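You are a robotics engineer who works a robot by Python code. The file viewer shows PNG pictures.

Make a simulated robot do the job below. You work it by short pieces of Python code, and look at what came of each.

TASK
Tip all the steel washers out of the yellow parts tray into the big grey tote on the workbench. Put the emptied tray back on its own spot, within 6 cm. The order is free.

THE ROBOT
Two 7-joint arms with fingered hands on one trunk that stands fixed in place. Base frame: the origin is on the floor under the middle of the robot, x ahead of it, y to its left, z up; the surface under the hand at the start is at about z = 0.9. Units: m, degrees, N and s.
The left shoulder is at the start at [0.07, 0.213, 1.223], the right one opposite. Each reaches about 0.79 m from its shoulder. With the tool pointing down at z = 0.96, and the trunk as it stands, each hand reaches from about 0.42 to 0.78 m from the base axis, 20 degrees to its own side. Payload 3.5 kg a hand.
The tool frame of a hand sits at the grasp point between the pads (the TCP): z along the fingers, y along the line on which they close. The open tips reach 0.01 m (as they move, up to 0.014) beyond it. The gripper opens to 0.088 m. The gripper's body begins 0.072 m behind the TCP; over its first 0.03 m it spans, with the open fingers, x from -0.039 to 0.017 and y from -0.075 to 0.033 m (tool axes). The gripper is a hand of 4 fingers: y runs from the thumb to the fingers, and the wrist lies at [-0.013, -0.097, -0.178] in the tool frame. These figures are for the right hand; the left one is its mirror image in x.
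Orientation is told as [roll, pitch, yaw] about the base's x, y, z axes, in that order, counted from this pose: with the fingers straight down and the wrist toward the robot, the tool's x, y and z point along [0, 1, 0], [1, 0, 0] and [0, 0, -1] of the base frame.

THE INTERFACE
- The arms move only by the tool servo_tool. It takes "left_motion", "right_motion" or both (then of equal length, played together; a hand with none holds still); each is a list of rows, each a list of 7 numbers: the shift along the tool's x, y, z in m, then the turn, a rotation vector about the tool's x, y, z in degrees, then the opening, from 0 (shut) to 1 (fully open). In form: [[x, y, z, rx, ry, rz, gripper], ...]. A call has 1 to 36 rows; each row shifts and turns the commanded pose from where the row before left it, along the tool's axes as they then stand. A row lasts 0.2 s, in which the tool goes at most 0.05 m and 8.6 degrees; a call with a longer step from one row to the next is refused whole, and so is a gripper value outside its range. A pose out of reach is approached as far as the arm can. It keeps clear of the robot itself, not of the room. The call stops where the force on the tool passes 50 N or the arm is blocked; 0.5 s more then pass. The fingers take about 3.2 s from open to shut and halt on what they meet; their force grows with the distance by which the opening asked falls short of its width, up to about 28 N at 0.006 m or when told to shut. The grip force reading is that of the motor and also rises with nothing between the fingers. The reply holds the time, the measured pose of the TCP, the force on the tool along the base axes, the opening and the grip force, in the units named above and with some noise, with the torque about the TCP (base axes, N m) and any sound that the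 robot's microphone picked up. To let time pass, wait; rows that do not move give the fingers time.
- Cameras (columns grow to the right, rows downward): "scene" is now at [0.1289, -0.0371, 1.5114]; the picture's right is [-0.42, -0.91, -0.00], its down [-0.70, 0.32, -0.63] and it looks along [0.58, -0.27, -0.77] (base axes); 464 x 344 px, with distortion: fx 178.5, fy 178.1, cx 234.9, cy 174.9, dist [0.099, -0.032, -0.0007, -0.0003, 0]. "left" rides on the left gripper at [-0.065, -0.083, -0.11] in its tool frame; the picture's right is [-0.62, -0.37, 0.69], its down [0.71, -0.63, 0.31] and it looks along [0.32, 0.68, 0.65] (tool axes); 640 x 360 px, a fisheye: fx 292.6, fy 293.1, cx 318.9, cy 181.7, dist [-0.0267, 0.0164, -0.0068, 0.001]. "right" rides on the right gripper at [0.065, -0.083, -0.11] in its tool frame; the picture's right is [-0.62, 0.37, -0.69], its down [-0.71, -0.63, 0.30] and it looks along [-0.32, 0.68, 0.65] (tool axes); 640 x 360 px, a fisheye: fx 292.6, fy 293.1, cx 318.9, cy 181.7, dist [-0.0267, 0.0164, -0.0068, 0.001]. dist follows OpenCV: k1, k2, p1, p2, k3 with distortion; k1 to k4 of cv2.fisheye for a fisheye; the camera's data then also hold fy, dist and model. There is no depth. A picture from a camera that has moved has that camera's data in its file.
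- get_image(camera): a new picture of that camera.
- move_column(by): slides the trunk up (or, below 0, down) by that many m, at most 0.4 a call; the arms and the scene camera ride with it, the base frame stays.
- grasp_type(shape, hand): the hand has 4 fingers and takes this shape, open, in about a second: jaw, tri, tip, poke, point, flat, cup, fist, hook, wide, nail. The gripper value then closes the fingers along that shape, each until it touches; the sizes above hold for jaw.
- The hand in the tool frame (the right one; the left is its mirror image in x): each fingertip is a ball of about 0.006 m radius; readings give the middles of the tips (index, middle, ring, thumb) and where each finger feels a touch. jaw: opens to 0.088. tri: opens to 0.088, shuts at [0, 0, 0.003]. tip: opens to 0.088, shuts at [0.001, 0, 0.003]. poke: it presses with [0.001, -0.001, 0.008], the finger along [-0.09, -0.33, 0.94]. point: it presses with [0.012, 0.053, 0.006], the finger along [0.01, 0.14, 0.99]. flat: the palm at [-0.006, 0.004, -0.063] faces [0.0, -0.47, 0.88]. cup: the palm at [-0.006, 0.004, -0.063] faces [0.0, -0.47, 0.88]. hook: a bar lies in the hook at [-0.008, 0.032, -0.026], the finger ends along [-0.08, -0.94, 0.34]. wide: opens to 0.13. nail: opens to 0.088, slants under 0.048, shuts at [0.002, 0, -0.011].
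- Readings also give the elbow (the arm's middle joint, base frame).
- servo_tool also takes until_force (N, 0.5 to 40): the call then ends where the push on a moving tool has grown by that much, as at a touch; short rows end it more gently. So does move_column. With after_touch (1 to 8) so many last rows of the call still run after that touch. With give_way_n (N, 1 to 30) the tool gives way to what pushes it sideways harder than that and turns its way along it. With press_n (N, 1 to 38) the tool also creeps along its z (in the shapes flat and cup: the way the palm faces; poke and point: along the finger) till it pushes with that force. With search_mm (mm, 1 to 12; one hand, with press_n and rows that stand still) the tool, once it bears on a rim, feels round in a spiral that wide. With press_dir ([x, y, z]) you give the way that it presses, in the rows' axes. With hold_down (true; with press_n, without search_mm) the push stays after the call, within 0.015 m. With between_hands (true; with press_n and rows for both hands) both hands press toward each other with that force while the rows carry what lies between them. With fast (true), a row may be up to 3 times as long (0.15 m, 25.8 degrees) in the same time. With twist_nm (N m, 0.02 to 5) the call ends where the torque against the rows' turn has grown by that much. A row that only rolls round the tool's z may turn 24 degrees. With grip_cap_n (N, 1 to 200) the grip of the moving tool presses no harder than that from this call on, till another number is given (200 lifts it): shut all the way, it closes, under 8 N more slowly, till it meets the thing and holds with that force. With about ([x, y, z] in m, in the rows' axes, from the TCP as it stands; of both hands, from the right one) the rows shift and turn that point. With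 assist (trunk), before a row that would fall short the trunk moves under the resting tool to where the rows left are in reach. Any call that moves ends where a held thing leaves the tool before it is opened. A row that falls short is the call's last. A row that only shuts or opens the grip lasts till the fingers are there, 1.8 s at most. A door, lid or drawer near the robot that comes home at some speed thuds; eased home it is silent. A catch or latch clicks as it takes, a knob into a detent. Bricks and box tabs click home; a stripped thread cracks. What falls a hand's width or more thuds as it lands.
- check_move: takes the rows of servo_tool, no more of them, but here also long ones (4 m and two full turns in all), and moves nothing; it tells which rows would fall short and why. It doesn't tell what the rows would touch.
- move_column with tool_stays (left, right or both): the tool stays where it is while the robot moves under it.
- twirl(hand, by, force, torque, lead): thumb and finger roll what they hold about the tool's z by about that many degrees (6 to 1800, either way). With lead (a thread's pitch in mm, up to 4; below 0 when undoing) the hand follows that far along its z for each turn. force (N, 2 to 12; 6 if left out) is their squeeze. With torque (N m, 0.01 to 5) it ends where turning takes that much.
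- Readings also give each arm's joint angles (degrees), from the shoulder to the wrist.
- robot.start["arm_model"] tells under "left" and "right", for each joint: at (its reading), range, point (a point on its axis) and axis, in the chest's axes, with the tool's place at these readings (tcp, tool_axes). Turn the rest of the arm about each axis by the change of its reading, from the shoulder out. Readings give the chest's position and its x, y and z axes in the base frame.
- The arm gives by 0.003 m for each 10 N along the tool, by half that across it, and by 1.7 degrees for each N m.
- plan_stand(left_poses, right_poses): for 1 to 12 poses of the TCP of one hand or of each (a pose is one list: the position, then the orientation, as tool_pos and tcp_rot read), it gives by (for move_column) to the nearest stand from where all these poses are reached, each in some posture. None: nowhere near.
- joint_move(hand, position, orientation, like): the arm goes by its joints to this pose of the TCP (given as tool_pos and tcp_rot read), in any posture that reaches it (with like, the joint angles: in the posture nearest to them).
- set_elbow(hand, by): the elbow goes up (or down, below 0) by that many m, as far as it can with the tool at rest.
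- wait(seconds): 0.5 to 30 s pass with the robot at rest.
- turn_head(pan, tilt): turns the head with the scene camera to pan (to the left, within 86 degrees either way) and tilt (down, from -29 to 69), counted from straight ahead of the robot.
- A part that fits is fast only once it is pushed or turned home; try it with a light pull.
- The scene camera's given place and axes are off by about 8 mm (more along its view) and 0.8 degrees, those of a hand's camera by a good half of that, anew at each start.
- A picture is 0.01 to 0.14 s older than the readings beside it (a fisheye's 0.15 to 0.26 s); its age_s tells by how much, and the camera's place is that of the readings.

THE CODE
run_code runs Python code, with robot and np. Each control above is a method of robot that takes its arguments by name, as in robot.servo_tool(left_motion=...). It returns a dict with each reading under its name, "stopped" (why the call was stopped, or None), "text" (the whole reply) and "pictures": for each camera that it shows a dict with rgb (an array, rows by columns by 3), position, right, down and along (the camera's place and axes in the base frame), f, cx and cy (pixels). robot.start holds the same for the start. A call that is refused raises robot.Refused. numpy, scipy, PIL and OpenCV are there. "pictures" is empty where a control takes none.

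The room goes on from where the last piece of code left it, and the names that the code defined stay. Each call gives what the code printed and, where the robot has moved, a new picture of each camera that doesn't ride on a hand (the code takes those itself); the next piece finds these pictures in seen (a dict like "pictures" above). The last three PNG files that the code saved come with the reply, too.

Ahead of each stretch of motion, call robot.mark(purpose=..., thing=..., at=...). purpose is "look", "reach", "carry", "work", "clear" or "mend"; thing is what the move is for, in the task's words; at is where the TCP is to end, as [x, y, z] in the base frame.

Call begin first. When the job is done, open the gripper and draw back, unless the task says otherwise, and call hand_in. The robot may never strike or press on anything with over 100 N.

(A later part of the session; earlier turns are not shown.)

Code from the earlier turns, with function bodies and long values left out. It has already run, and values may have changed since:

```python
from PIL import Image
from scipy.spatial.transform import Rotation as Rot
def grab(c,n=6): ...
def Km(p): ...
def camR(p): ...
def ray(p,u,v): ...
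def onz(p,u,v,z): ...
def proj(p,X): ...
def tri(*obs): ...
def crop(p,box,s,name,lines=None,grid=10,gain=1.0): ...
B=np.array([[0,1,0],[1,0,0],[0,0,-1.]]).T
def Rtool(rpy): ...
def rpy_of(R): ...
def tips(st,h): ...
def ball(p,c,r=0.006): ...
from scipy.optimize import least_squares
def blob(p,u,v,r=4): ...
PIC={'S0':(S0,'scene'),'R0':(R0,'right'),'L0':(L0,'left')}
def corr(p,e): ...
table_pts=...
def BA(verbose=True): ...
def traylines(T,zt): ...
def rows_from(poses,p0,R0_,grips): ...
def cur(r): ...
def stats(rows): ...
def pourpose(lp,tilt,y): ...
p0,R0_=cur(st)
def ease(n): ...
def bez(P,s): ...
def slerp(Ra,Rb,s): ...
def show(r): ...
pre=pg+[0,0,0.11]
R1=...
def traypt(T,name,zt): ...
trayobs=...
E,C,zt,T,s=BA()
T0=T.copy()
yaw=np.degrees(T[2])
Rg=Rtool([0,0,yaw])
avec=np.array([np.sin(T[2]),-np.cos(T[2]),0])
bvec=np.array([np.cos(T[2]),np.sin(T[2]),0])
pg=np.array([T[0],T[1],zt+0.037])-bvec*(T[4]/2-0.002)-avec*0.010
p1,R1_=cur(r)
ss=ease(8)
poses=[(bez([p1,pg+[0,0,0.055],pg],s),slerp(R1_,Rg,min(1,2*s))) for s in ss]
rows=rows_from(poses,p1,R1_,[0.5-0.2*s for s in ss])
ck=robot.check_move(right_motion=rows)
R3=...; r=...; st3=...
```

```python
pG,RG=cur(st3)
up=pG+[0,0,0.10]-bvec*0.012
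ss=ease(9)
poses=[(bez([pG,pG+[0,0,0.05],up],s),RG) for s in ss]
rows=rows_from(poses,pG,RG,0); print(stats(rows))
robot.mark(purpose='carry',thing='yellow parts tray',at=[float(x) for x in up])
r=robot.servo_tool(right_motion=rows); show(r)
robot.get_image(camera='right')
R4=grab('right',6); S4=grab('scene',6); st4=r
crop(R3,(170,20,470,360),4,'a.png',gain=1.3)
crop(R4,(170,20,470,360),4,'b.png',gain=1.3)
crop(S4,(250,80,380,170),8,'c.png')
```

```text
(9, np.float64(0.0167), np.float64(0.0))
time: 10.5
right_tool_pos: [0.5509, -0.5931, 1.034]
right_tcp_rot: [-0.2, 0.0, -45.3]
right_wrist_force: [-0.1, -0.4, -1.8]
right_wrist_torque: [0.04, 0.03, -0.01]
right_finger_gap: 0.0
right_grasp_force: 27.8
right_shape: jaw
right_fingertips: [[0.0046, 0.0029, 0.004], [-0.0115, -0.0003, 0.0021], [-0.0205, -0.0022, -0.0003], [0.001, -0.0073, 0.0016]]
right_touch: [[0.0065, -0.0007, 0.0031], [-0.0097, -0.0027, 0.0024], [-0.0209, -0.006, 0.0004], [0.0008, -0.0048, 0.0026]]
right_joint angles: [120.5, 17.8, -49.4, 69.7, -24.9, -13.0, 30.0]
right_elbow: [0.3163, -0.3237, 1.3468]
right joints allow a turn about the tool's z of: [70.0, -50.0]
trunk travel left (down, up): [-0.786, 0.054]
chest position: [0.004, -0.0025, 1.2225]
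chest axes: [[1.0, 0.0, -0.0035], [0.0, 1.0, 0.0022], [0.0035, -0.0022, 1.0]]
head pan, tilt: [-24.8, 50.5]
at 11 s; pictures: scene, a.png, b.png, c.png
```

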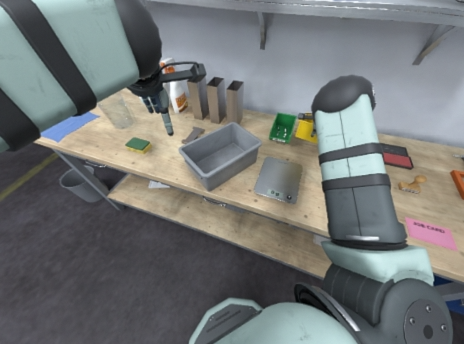

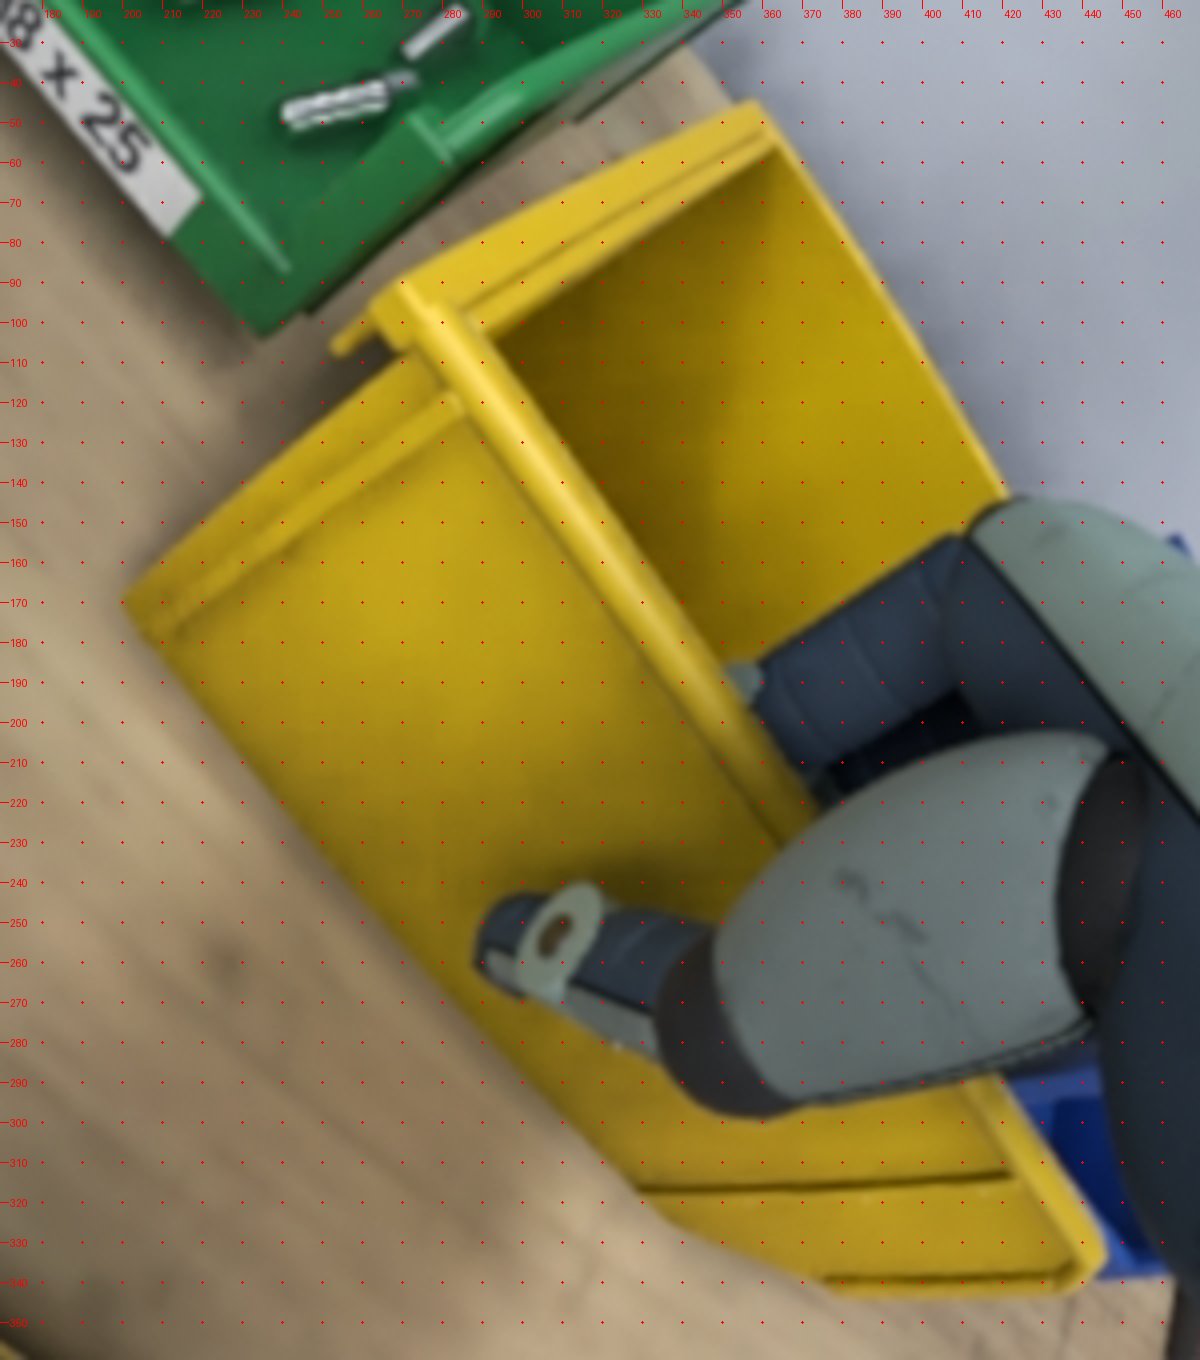

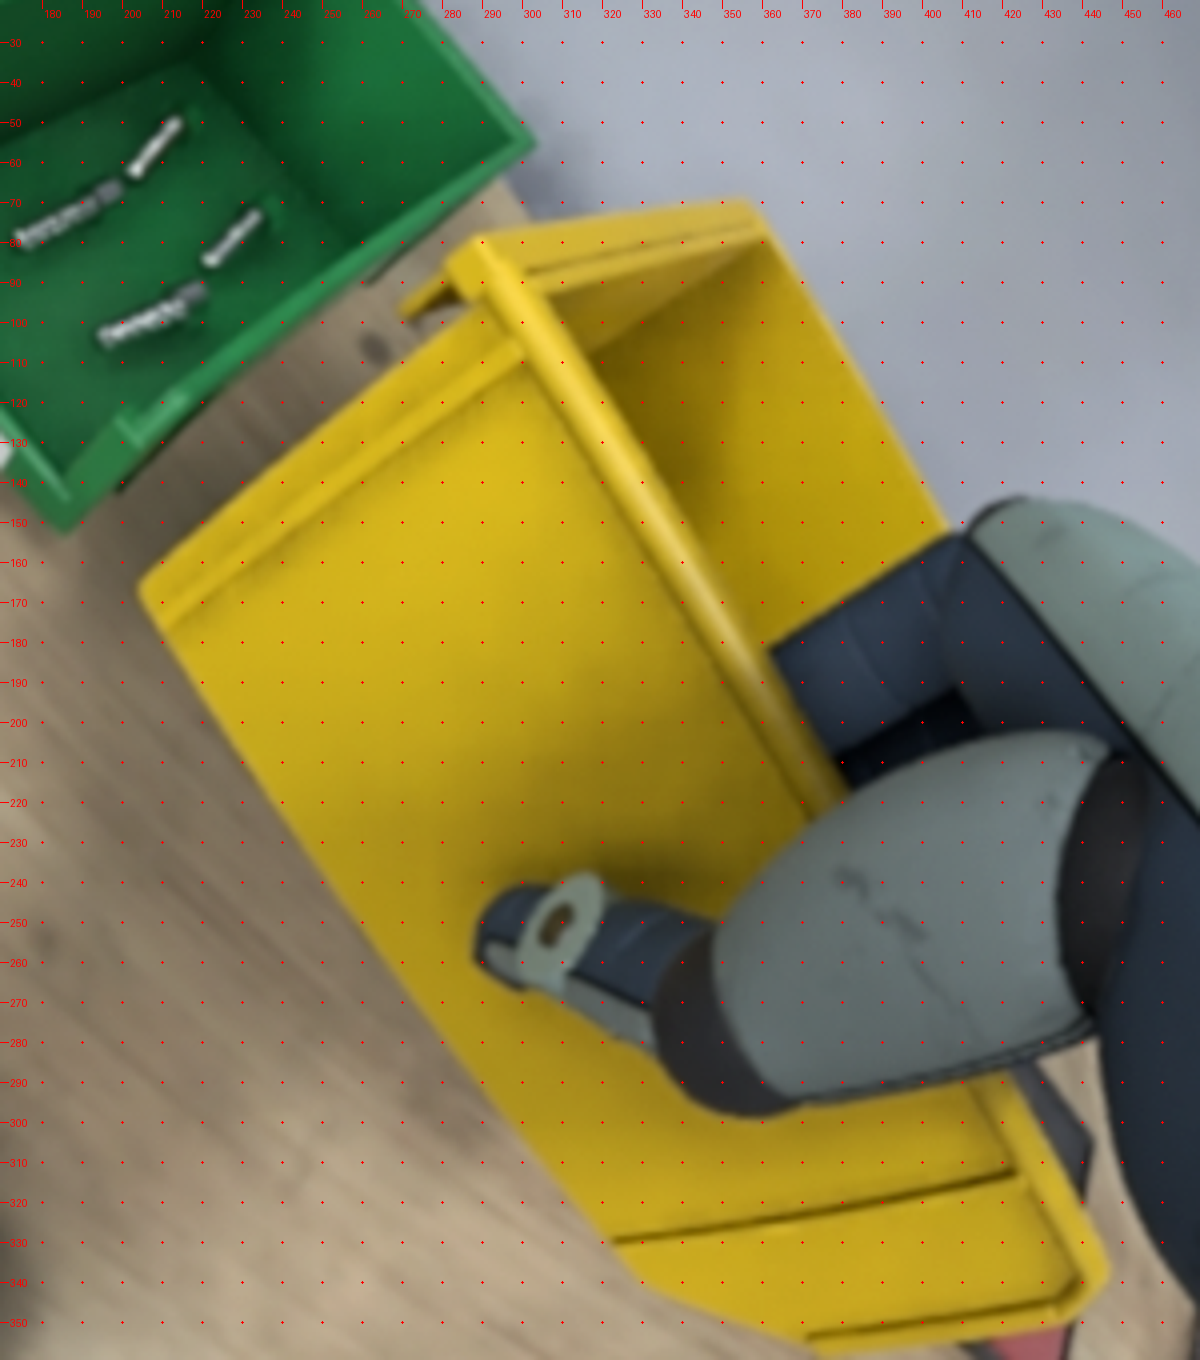

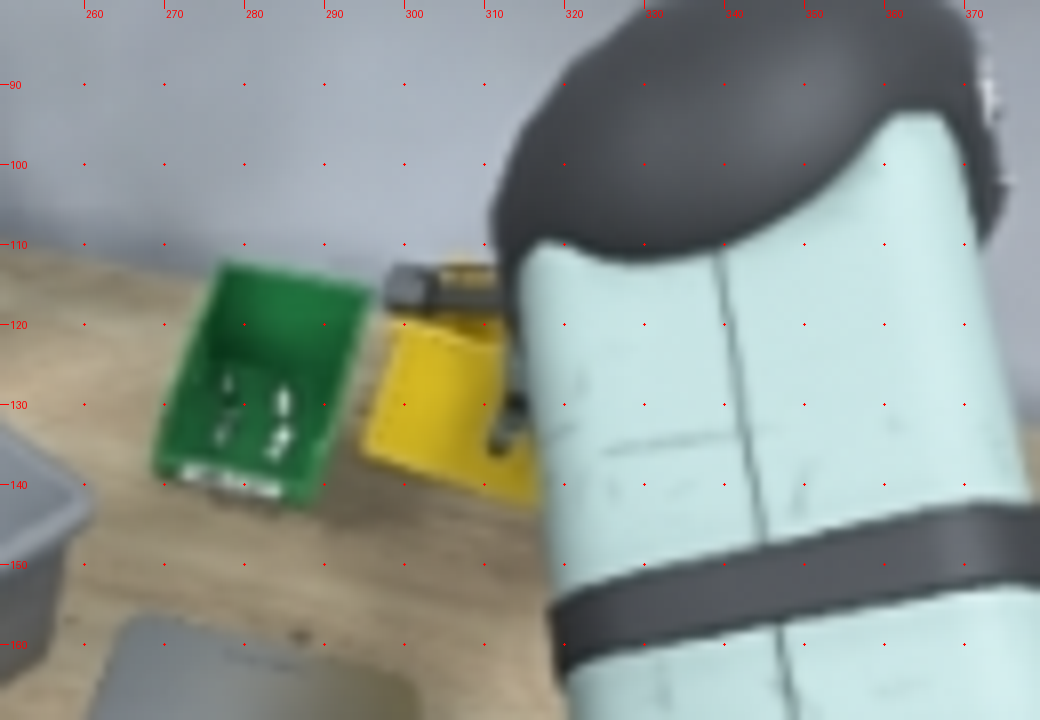

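```python
# tray frame: x = toward back (tool x), y = near->far, z = down ; origin = bottom centre
Tz=T0.copy(); Tz[:3]=0
names=['bnt','bft','bnb','knb','fnt','fnl']
def tm(n): return B.T@traypt(Tz,n,0)
M={n:tm(n) for n in names}
o3=dict(zip(names,[(269.5,89),(358,44.5),(200,170),(336.5,325),(446,334),(378,343.5)]))
o4=dict(zip(names,[(288.5,77.5),(356,69),(203.5,167),(331,341),(447,339),(373,358.5)]))
o1=dict(zip(names,[(165.3,191.5),(247,118),(151.5,218.5),(248,309),(313,329),(279,327)]))
c3=corr(R3,E['right']);c4=corr(R4,E['right'])
def res(x):
    r=[]; dM=x[12:].reshape(-1,3)
    for c,o,pos,R in [(c3,o3,np.r_[x[0:2],zt],Rtool([0,0,x[2]])),(c4,o4,x[3:6],Rtool(x[6:9])),(C['R1'],o1,np.r_[x[9:11],zt],Rtool([0,0,x[11]]))]:
        for i,n in enumerate(names): r+=list((proj(c,pos+R@(M[n]+dM[i]))[0]-o[n])/1.0)
    return np.r_[r,x[12:]/0.002]
x0=np.r_[T0[:2],-50,T0[:2],zt+.1,0,10,-55,T0[:2],-45,np.zeros(18)]
s=least_squares(res,x0,x_scale='jac'); print(s.x[:12],np.sqrt(np.mean(s.fun**2))); print(s.x[12:].reshape(-1,3))
M2={n:M[n]+s.x[12:].reshape(-1,3)[i] for i,n in enumerate(names)}
home_p=np.r_[s.x[9:11],zt]; home_yaw=s.x[11]
p4,R4_=cur(st4)
tp=R4_.T@(s.x[3:6]-p4); tR=R4_.T@Rtool(s.x[6:9]); print(tp,Rot.from_matrix(tR).as_rotvec(degrees=True))
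allc=['bnt','bft','bnb','bfb','knb','kfb','fnt','fft','fnl','ffl']
def trayw(p,R): return {n:p+R@(tp+tR@tm(n)) for n in allc}
def lines_w(p,R):
    w=trayw(p,R); f=lambda *n:[w[k] for k in n]
    return [f('bnt','fnt','fnl','knb','bnb','bnt'),f('bft','fft','ffl','kfb','bfb','bft'),f('bnt','bft'),f('bnb','bfb'),f('fnl','ffl'),f('knb','kfb')]
print(trayw(p4,R4_))
```

```text
[  0.5853  -0.65   -50.7138   0.5641  -0.6376   0.9914  -1.6908   9.7154
 -58.518    0.5886  -0.6455 -45.7208] 1.1821106345227594
[[ 0.0004  0.0005 -0.0039]
 [ 0.0001 -0.001  -0.0032]
 [ 0.0015  0.0009  0.    ]
 [-0.004  -0.0018 -0.0038]
 [ 0.003   0.0022 -0.0041]
 [-0.001  -0.0008 -0.0014]]
[-0.0218  0.041   0.0427] [ 9.8884 -0.36   13.0247]
{'bnt': array([ 0.6152, -0.5591,  1.0675]), 'bft': array([ 0.6693, -0.6475,  1.0497]), 'bnb': array([ 0.6004, -0.5542,  0.9981]), 'bfb': array([ 0.6545, -0.6426,  0.9803]), 'knb': array([ 0.4923, -0.6212,  1.0018]), 'kfb': array([ 0.5465, -0.7095,  0.984 ]), 'fnt': array([ 0.475 , -0.6459,  1.0723]), 'fft': array([ 0.5291, -0.7343,  1.0545]), 'fnl': array([ 0.4694, -0.6396,  1.0236]), 'ffl': array([ 0.5235, -0.728 ,  1.0059])}
at 11 s; pictures: none, as the robot has not moved
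```

```python
tc=np.array([0.666,-0.2234,1.014]); ta=np.radians(15.3)
tu=np.array([np.cos(ta),np.sin(ta),0]); tv=np.array([-np.sin(ta),np.cos(ta),0])
def tote_d(P):
    d=np.atleast_2d(P)-tc; u=np.abs(d@tu); v=np.abs(d@tv); z=np.clip(d[:,2],0,None)
    out=np.hypot(np.clip(u-0.1,0,None),np.clip(v-0.15,0,None)); ins=np.clip(np.minimum(0.084-u,0.134-v),0,None)
    return np.hypot(np.maximum(out,ins),z)
def boxpts(lo,hi,n=6): return np.array(np.meshgrid(*[np.linspace(a,b,n) for a,b in zip(lo,hi)])).reshape(3,-1).T
HP=np.r_[boxpts([-.035,-.02,-.072],[.02,.04,.009]),boxpts([-.039,-.075,-.102],[.017,.033,-.072])]
WP=np.linspace([-.013,-.055,-.122],[-.013,-.097,-.178],5); WR=np.linspace(.04,.055,5)
TP=np.concatenate([np.linspace(L[i],L[i+1],8) for L in lines_w(np.zeros(3),np.eye(3)) for i in range(len(L)-1)])
def clear(p,R):
    W=p+WP@R.T
    return round(tote_d(p+HP@R.T).min(),3),round((tote_d(W)-WR).min(),3),round(tote_d(p+TP@R.T).min(),3),round(W[-1,2]-0.055-0.92,3)
lipT=tp+tR@((tm('fnl')+tm('ffl'))/2+[0,0,-0.008]); print(lipT)
def pourpose(lp,tilt,pit,y):
    R=Rtool([tilt,pit,y])@tR.T; return lp-R@lipT,R
sh=np.array([0.07,-0.213,1.223])
for y in (10,0,-10,-25,-45):
    print('tray yaw',y)
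    for tilt in (0,30,60,80,100,120,135):
        for dz in np.arange(-0.03,0.2,0.005):
            p,R=pourpose(tc+tu*0.005+tv*0.0+[0,0,dz],tilt,8,y); c=clear(p,R)
            if min(c[:3])>=0.02: break
        print('  ',tilt,round(dz,3),p,rpy_of(R).round(0),[float(x) for x in c],round(np.linalg.norm(p+R@WP[-1]-sh),3))
```

```text
[-0.1025  0.0275  0.0117]
tray yaw 10
   0 0.06 [ 0.6052 -0.1388  1.0866] [ 1. -2. 23.] [0.066, 0.152, 0.024, 0.286] 0.448
   30 0.005 [ 0.6141 -0.1527  1.0771] [30. -7. 16.] [0.051, 0.114, 0.02, 0.236] 0.468
   60 -0.01 [ 0.6248 -0.1876  1.094 ] [60. -8.  8.] [0.057, 0.081, 0.021, 0.181] 0.499
   80 -0.025 [ 0.6315 -0.218   1.0882] [80. -7.  3.] [0.042, 0.037, 0.02, 0.119] 0.523
   100 0.0 [ 0.6369 -0.25    1.1113] [100.  -3.  -2.] [0.04, 0.024, 0.025, 0.088] 0.535
   120 0.04 [ 0.6403 -0.2797  1.1386] [119.   2.  -5.] [0.041, 0.021, 0.035, 0.068] 0.534
   135 0.075 [ 0.6413 -0.2983  1.1577] [133.   6.  -6.] [0.045, 0.023, 0.051, 0.061] 0.524
tray yaw 0
   0 0.06 [ 0.6206 -0.1286  1.0866] [ 1. -2. 13.] [0.064, 0.152, 0.024, 0.286] 0.457
   30 0.025 [ 0.627  -0.1439  1.0971] [30. -7.  6.] [0.073, 0.134, 0.021, 0.256] 0.457
   60 0.01 [ 0.6315 -0.1801  1.114 ] [60. -8. -2.] [0.077, 0.101, 0.022, 0.201] 0.468
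   80 -0.005 [ 0.6328 -0.2113  1.1082] [80. -7. -7.] [0.062, 0.06, 0.02, 0.139] 0.483
   100 -0.015 [ 0.6325 -0.2437  1.0963] [100.  -3. -12.] [0.026, 0.02, 0.02, 0.073] 0.502
   120 0.025 [ 0.6308 -0.2735  1.1236] [119.   2. -15.] [0.026, 0.022, 0.029, 0.053] 0.501
   135 0.055 [ 0.6285 -0.292   1.1377] [133.   6. -16.] [0.026, 0.022, 0.043, 0.041] 0.496
tray yaw -10
   0 0.06 [ 0.6376 -0.1213  1.0866] [ 1. -2.  3.] [0.063, 0.154, 0.024, 0.286] 0.472
   30 0.03 [ 0.6413 -0.1375  1.1021] [30. -7. -4.] [0.084, 0.139, 0.02, 0.261] 0.451
   60 0.015 [ 0.6394 -0.1739  1.119 ] [ 60.  -8. -12.] [0.086, 0.107, 0.023, 0.206] 0.444
   80 0.0 [ 0.6353 -0.2048  1.1132] [ 80.  -7. -17.] [0.068, 0.068, 0.021, 0.144] 0.45
   100 -0.015 [ 0.6294 -0.2367  1.0963] [100.  -3. -22.] [0.026, 0.03, 0.02, 0.073] 0.467
   120 0.02 [ 0.6224 -0.2658  1.1186] [119.   2. -25.] [0.021, 0.031, 0.025, 0.048] 0.469
   135 0.055 [ 0.617  -0.2836  1.1377] [133.   6. -26.] [0.024, 0.033, 0.042, 0.041] 0.465
tray yaw -25
   0 0.06 [ 0.6648 -0.1162  1.0866] [  1.  -2. -12.] [0.063, 0.153, 0.024, 0.286] 0.502
   30 0.035 [ 0.6642 -0.1327  1.1071] [ 30.  -7. -19.] [0.083, 0.144, 0.022, 0.266] 0.454
   60 0.015 [ 0.6529 -0.1674  1.119 ] [ 60.  -8. -27.] [0.094, 0.107, 0.022, 0.206] 0.419
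   80 0.0 [ 0.641  -0.1962  1.1132] [ 80.  -7. -32.] [0.068, 0.07, 0.022, 0.144] 0.414
   100 -0.02 [ 0.627  -0.2255  1.0913] [100.  -3. -37.] [0.022, 0.036, 0.021, 0.068] 0.429
   120 0.02 [ 0.6128 -0.2518  1.1186] [119.   2. -40.] [0.02, 0.042, 0.025, 0.048] 0.43
   135 0.055 [ 0.6029 -0.2676  1.1377] [133.   6. -41.] [0.023, 0.042, 0.043, 0.041] 0.431
tray yaw -45
   0 0.06 [ 0.7014 -0.1205  1.0866] [  1.  -2. -32.] [0.064, 0.153, 0.024, 0.286] 0.553
   30 0.03 [ 0.6951 -0.1358  1.1021] [ 30.  -7. -39.] [0.073, 0.143, 0.022, 0.261] 0.478
   60 0.005 [ 0.6727 -0.1646  1.109 ] [ 60.  -8. -47.] [0.083, 0.096, 0.02, 0.196] 0.415
   80 -0.025 [ 0.6516 -0.1875  1.0882] [ 80.  -7. -52.] [0.04, 0.045, 0.02, 0.119] 0.402
   100 -0.025 [ 0.6285 -0.2103  1.0863] [100.  -3. -57.] [0.02, 0.031, 0.025, 0.063] 0.407
   120 0.015 [ 0.6061 -0.2301  1.1136] [119.   2. -60.] [0.023, 0.037, 0.031, 0.043] 0.412
   135 0.045 [ 0.5915 -0.2416  1.1277] [133.   6. -61.] [0.021, 0.034, 0.043, 0.031] 0.423
at 11 s; pictures: none, as the robot has not moved
```

```python
from scipy.interpolate import PchipInterpolator as PC
dzf=PC([0,8,30,60,80,100,120,135],[0.07,0.06,0.028,0.003,-0.004,0.002,0.038,0.07])
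def pour(t,y=7,pit=None):
    if pit is None: pit=np.interp(t,[0,60],[8,5])
    return pourpose(tc+tu*0.005+tv*0.005+[0,0,float(dzf(t))],t,pit,y)
pe,Re=pour(8)
p4,R4_=cur(st4)
ss=ease(18)
poses=[(bez([p4,p4+[-0.01,0.05,0.10],pe+[-0.01,-0.2,0.02],pe],s),slerp(R4_,Re,s)) for s in ss]
print([[float(x) for x in clear(*q)[:3]] for q in poses])
rows=rows_from(poses,p4,R4_,0); print(stats(rows))
pp=[pour(t) for t in (20,40,60,80,100,110,120,135)]
print([[float(x) for x in clear(*q)] for q in pp])
ck=robot.check_move(right_motion=rows_from(poses+pp,p4,R4_,0)); print(ck['text'])
if 'every row' in ck['text'] and min(min(clear(*q)) for q in poses)>0.02:
    robot.mark(purpose='carry',thing='yellow parts tray',at=[float(x) for x in pe])
    r=robot.servo_tool(right_motion=rows); show(r)
    robot.get_image(camera='right')
    R5=grab('right',4); L5=grab('left',4); st5=r
    crop(corr(R5,E['right']),(0,0,640,360),2,'a.png',gain=1.3,lines=lines_w(*cur(r)),grid=0)
    crop(corr(L5,E['left']),(320,0,640,280),4,'b.png',lines=lines_w(*cur(r)),grid=0)
```

```text
[[0.179, 0.206, 0.158], [0.176, 0.209, 0.152], [0.171, 0.213, 0.142], [0.163, 0.217, 0.128], [0.152, 0.218, 0.111], [0.138, 0.217, 0.091], [0.12, 0.212, 0.072], [0.102, 0.206, 0.061], [0.091, 0.2, 0.055], [0.089, 0.194, 0.05], [0.087, 0.188, 0.046], [0.084, 0.181, 0.041], [0.081, 0.174, 0.052], [0.078, 0.169, 0.051], [0.077, 0.165, 0.051], [0.077, 0.162, 0.045], [0.078, 0.16, 0.04], [0.079, 0.159, 0.038]]
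(18, np.float64(0.0452), np.float64(5.37))
[[0.073, 0.147, 0.03, 0.274], [0.067, 0.121, 0.023, 0.235], [0.065, 0.089, 0.023, 0.186], [0.058, 0.054, 0.023, 0.132], [0.037, 0.024, 0.025, 0.081], [0.033, 0.018, 0.03, 0.065], [0.035, 0.018, 0.036, 0.057], [0.038, 0.018, 0.05, 0.047]]
every row is in reach
right fingertips at the last pose, as now bent (base frame): [[0.637, -0.295, 1.155], [0.635, -0.285, 1.142], [0.634, -0.278, 1.133], [0.627, -0.292, 1.151]]
time: 15.2
right_tool_pos: [0.6118, -0.134, 1.0972]
right_tcp_rot: [8.5, -4.3, 18.4]
right_wrist_force: [0.2, 0.6, -1.0]
right_wrist_torque: [-0.02, 0.05, 0.0]
right_finger_gap: 0.0
right_grasp_force: 28.1
right_shape: jaw
right_fingertips: [[0.0046, 0.0029, 0.004], [-0.009, 0.0005, 0.0032], [-0.0242, -0.0019, -0.0011], [0.001, -0.0073, 0.0016]]
right_touch: [[0.0059, -0.0003, 0.0034], [-0.0095, -0.0032, 0.0022], [-0.0227, -0.0049, -0.0008], [0.0002, -0.0038, 0.0023]]
right_joint angles: [138.3, -11.3, -19.0, 90.1, -39.3, -5.3, 4.5]
right_elbow: [0.2865, -0.1618, 1.4236]
right joints allow a turn about the tool's z of: [10.0, -60.0]
trunk travel left (down, up): [-0.786, 0.054]
chest position: [0.0036, -0.0003, 1.2236]
chest axes: [[1.0, 0.0, -0.0035], [0.0, 1.0, 0.0007], [0.0035, -0.0007, 1.0]]
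head pan, tilt: [-24.8, 50.5]
at 15 s; pictures: scene, a.png, b.png
```

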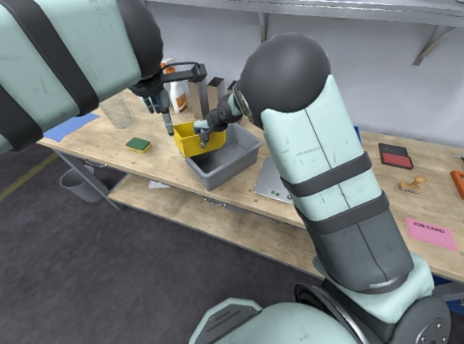

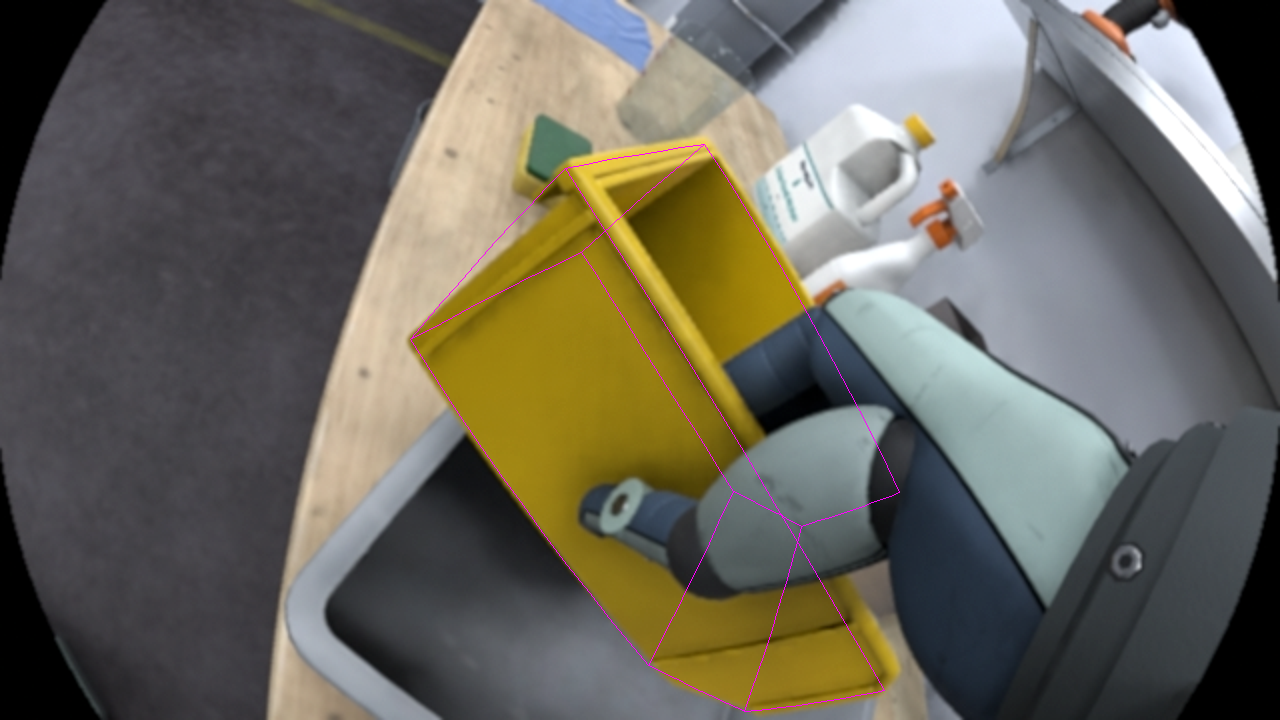

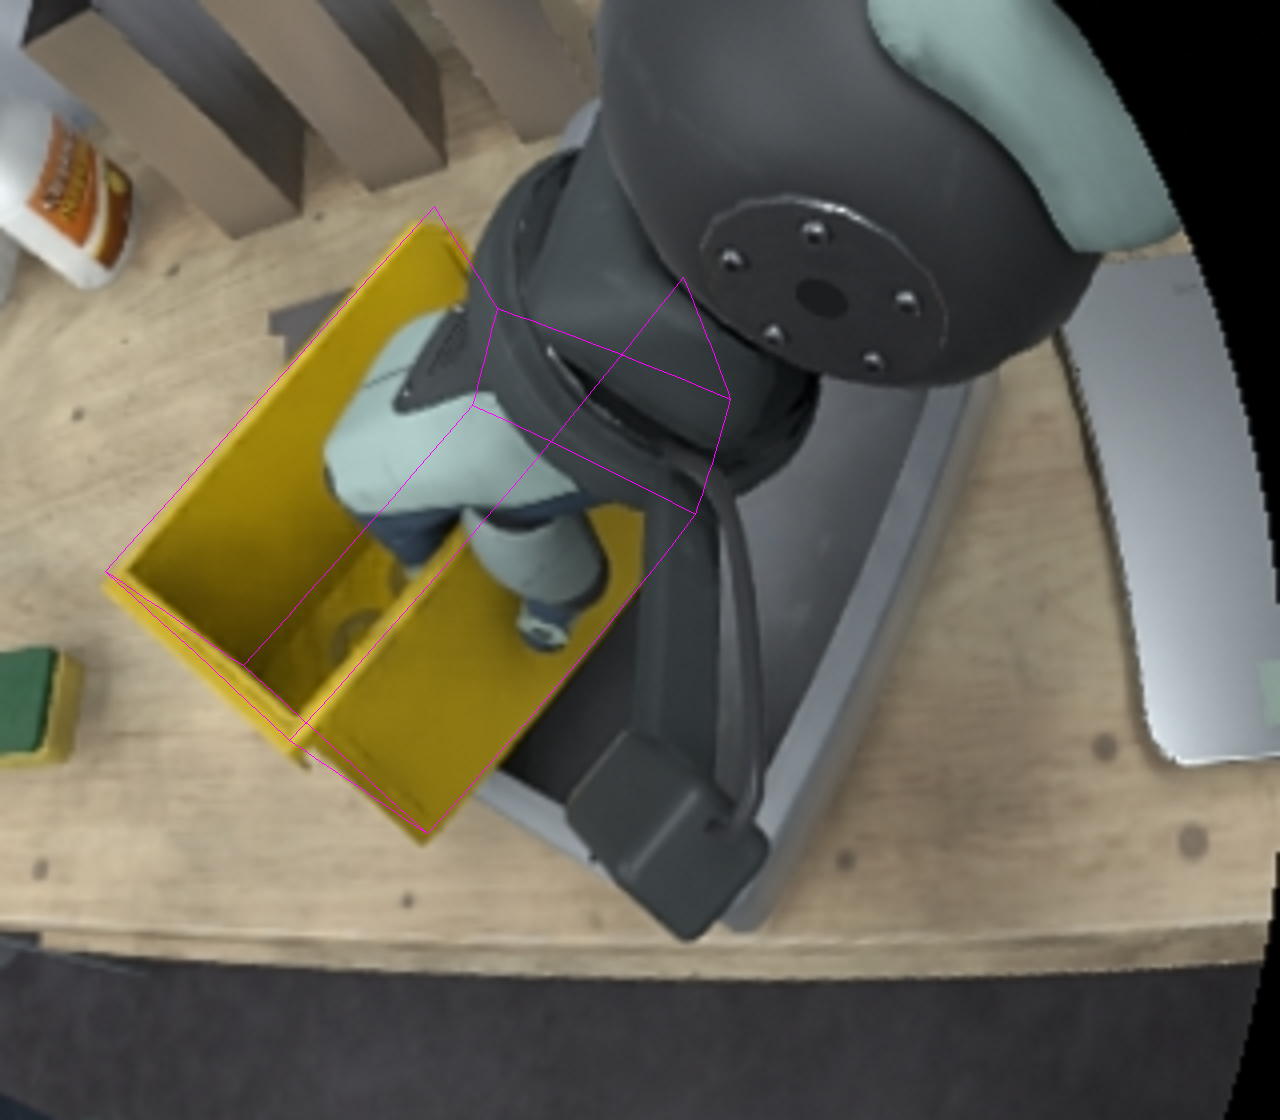

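```python
p5,R5_=cur(st5)
poses=[pour(8+(92-8)*s) for s in ease(20)]
rows=rows_from(poses,p5,R5_,0); print(stats(rows), min(min(clear(*q)) for q in poses))
ck=robot.check_move(right_motion=rows); print(ck['text'])
def look(r):
    robot.get_image(camera='right')
    Rr=grab('right',4); Ll=grab('left',4); Ss=grab('scene',6)
    crop(corr(Rr,E['right']),(0,0,640,360),2,'a.png',gain=1.3,lines=lines_w(*cur(r)),grid=0)
    crop(corr(Ll,E['left']),(320,0,640,280),4,'b.png',gain=1.2,grid=0)
    crop(Ss,(170,90,310,210),8,'c.png',grid=0)
    return Rr,Ll,Ss
if 'every row' in ck['text']:
    robot.mark(purpose='work',thing='yellow parts tray',at=[float(x) for x in poses[-1][0]])
    r=robot.servo_tool(right_motion=rows); show(r); st6=r
    R6,L6,S6=look(r)
```

```text
(20, np.float64(0.009), np.float64(6.29)) 0.022
every row is in reach
right fingertips at the last pose, as now bent (base frame): [[0.63, -0.227, 1.115], [0.63, -0.227, 1.101], [0.629, -0.231, 1.085], [0.621, -0.228, 1.109]]
time: 20.3
right_tool_pos: [0.6271, -0.2311, 1.1088]
right_tcp_rot: [92.7, -7.5, -3.4]
right_wrist_force: [-0.9, -0.7, -1.2]
right_wrist_torque: [-0.02, 0.01, -0.02]
right_finger_gap: 0.0
right_grasp_force: 28.3
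right_shape: jaw
right_fingertips: [[0.0046, 0.0029, 0.004], [-0.008, 0.0004, 0.0022], [-0.0232, -0.0046, -0.001], [0.0002, -0.0067, 0.002]]
right_touch: [[0.0063, 0.0005, 0.0035], [-0.0076, -0.003, 0.0031], [-0.022, -0.0069, -0.0009], [0.0002, -0.0039, 0.0026]]
right_joint angles: [91.8, 42.3, 27.4, 56.1, -72.7, -14.0, 29.2]
right_elbow: [0.2967, -0.4007, 1.2035]
right joints allow a turn about the tool's z of: [110.0, -20.0]
trunk travel left (down, up): [-0.786, 0.054]
chest position: [0.0034, -0.0031, 1.2218]
chest axes: [[1.0, 0.0, -0.0035], [0.0, 1.0, 0.0019], [0.0035, -0.0019, 1.0]]
head pan, tilt: [-24.8, 50.5]
heard: thud
at 20 s; pictures: scene, a.png, b.png, c.png
```

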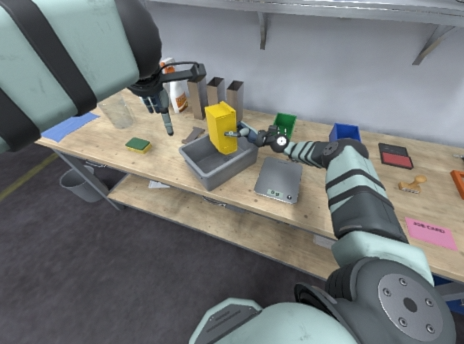

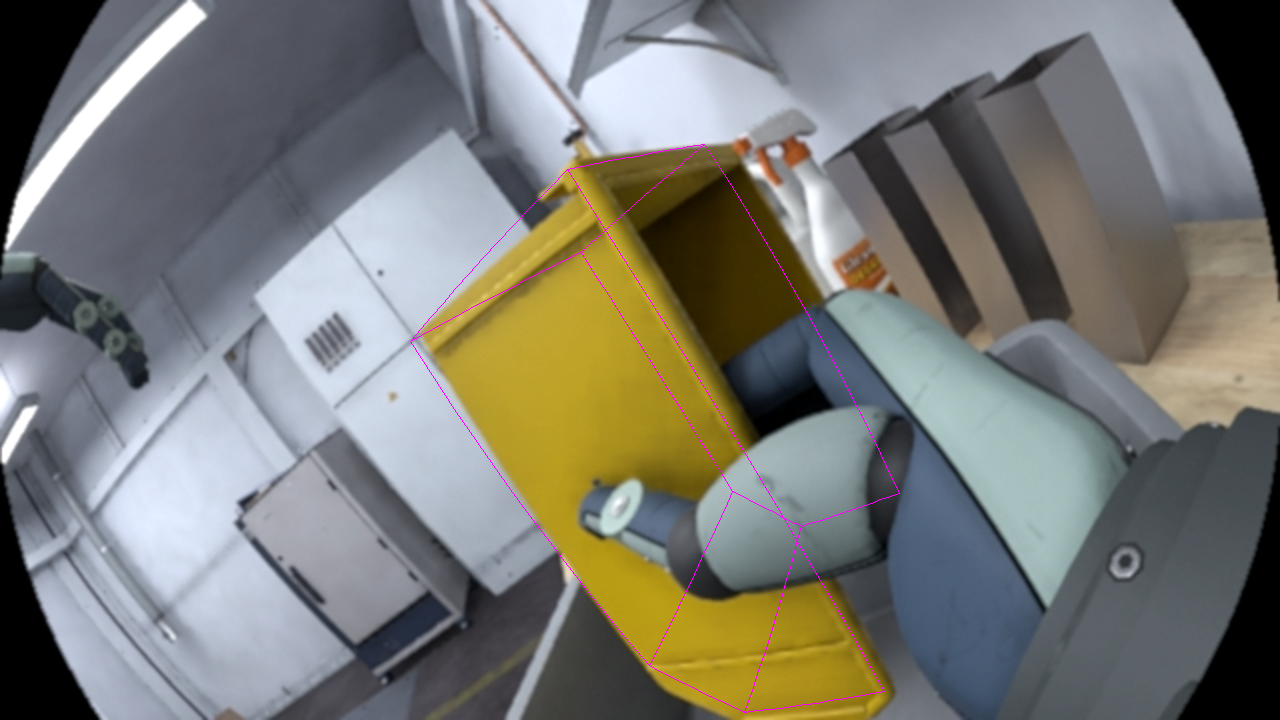

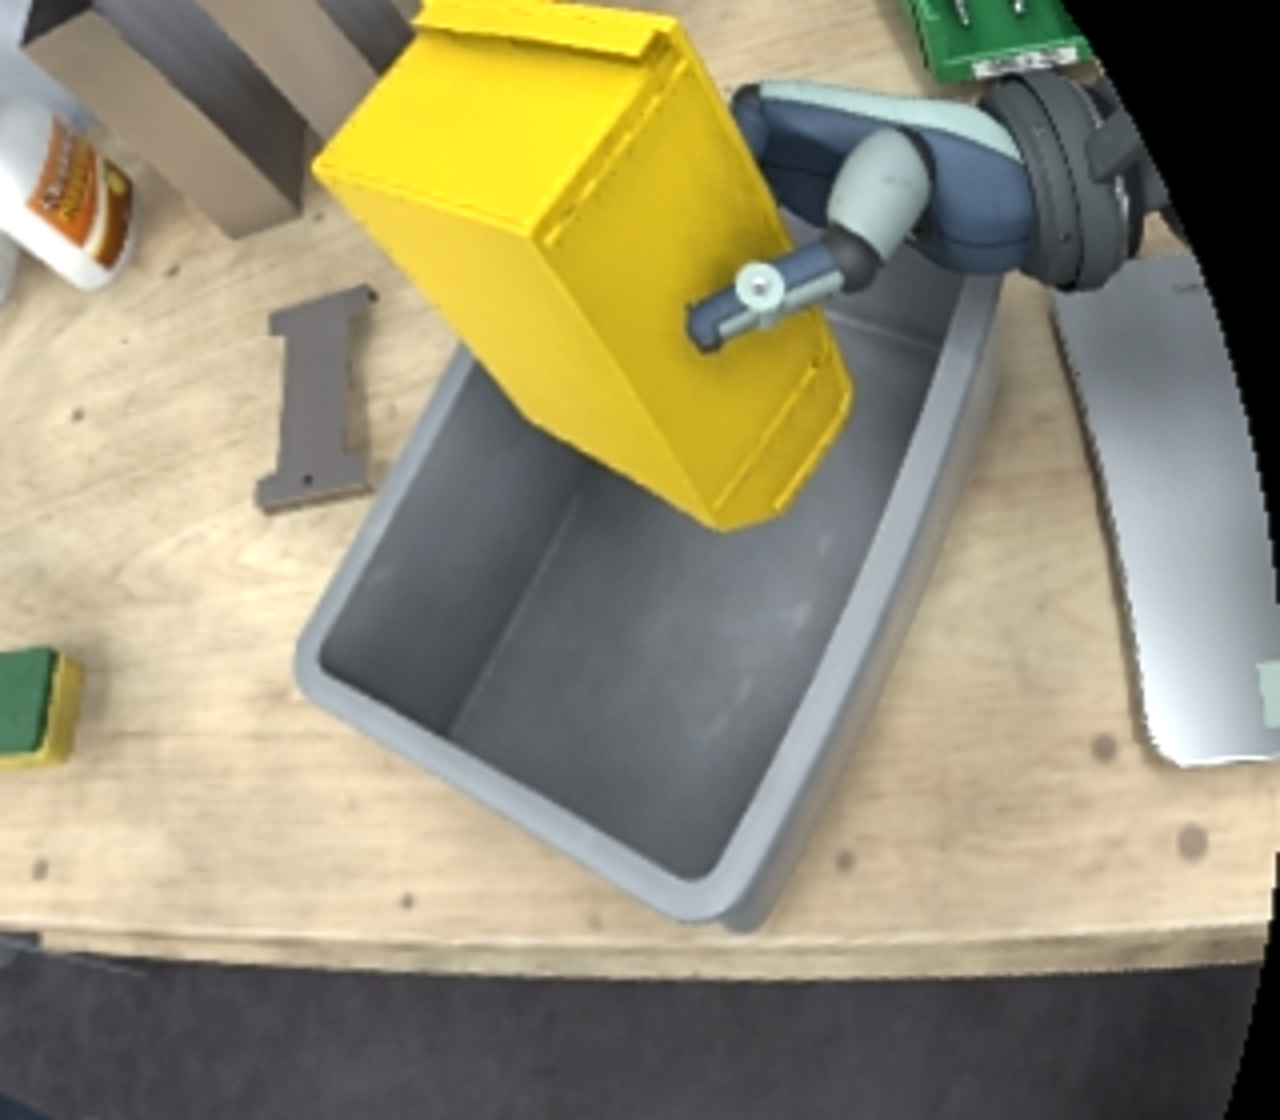

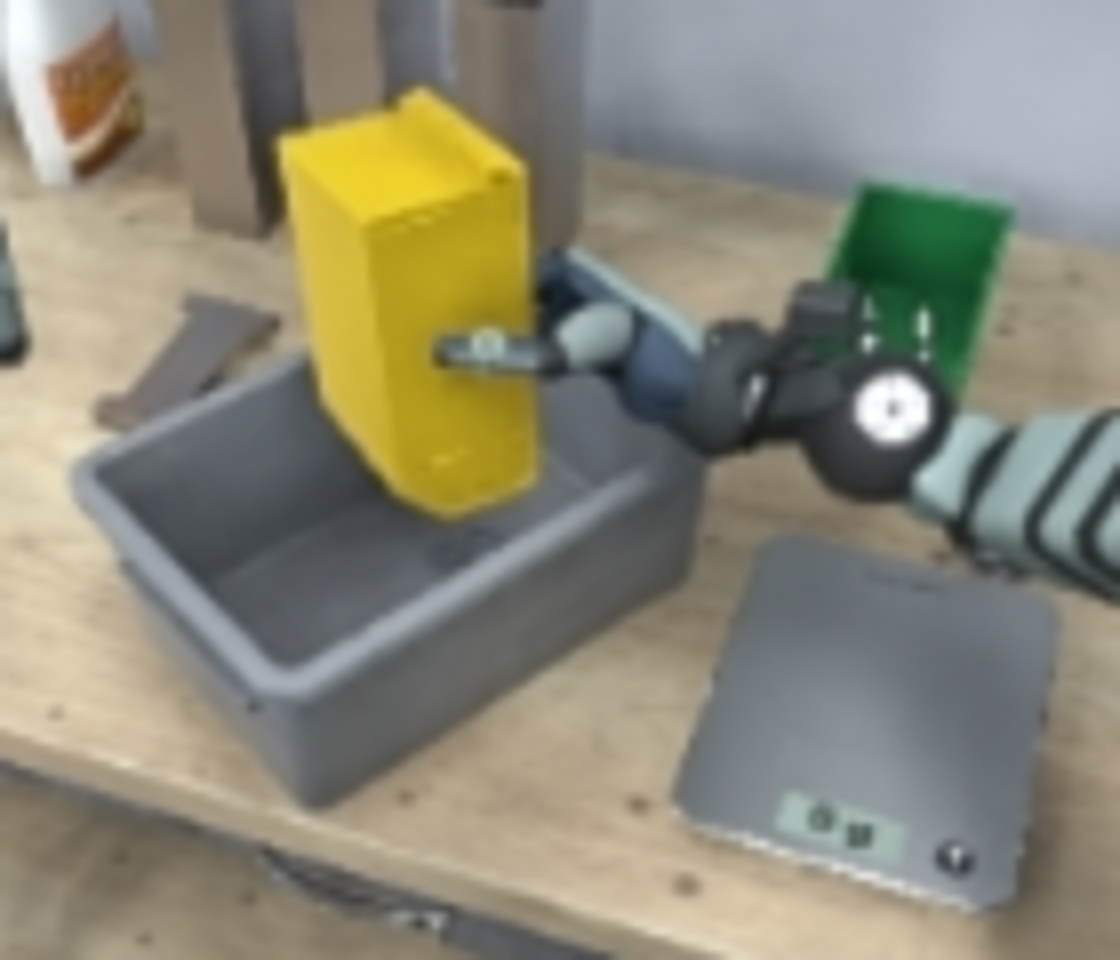

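```python
S6=grab('scene',25)
def stretch(p,lo,hi):
    q=dict(p); q['rgb']=np.clip((p['rgb'].astype(float)-lo)/(hi-lo)*255,0,255).astype(np.uint8); return q
crop(stretch(S6,60,160),(205,135,255,175),20,'a.png',grid=0)
crop(stretch(R6,30,160),(330,260,500,360),7,'b.png',grid=0)
crop(R6,(170,20,470,360),4,'c.png',gain=1.3)
```

```text
at 20 s; pictures: a.png, b.png, c.png
```

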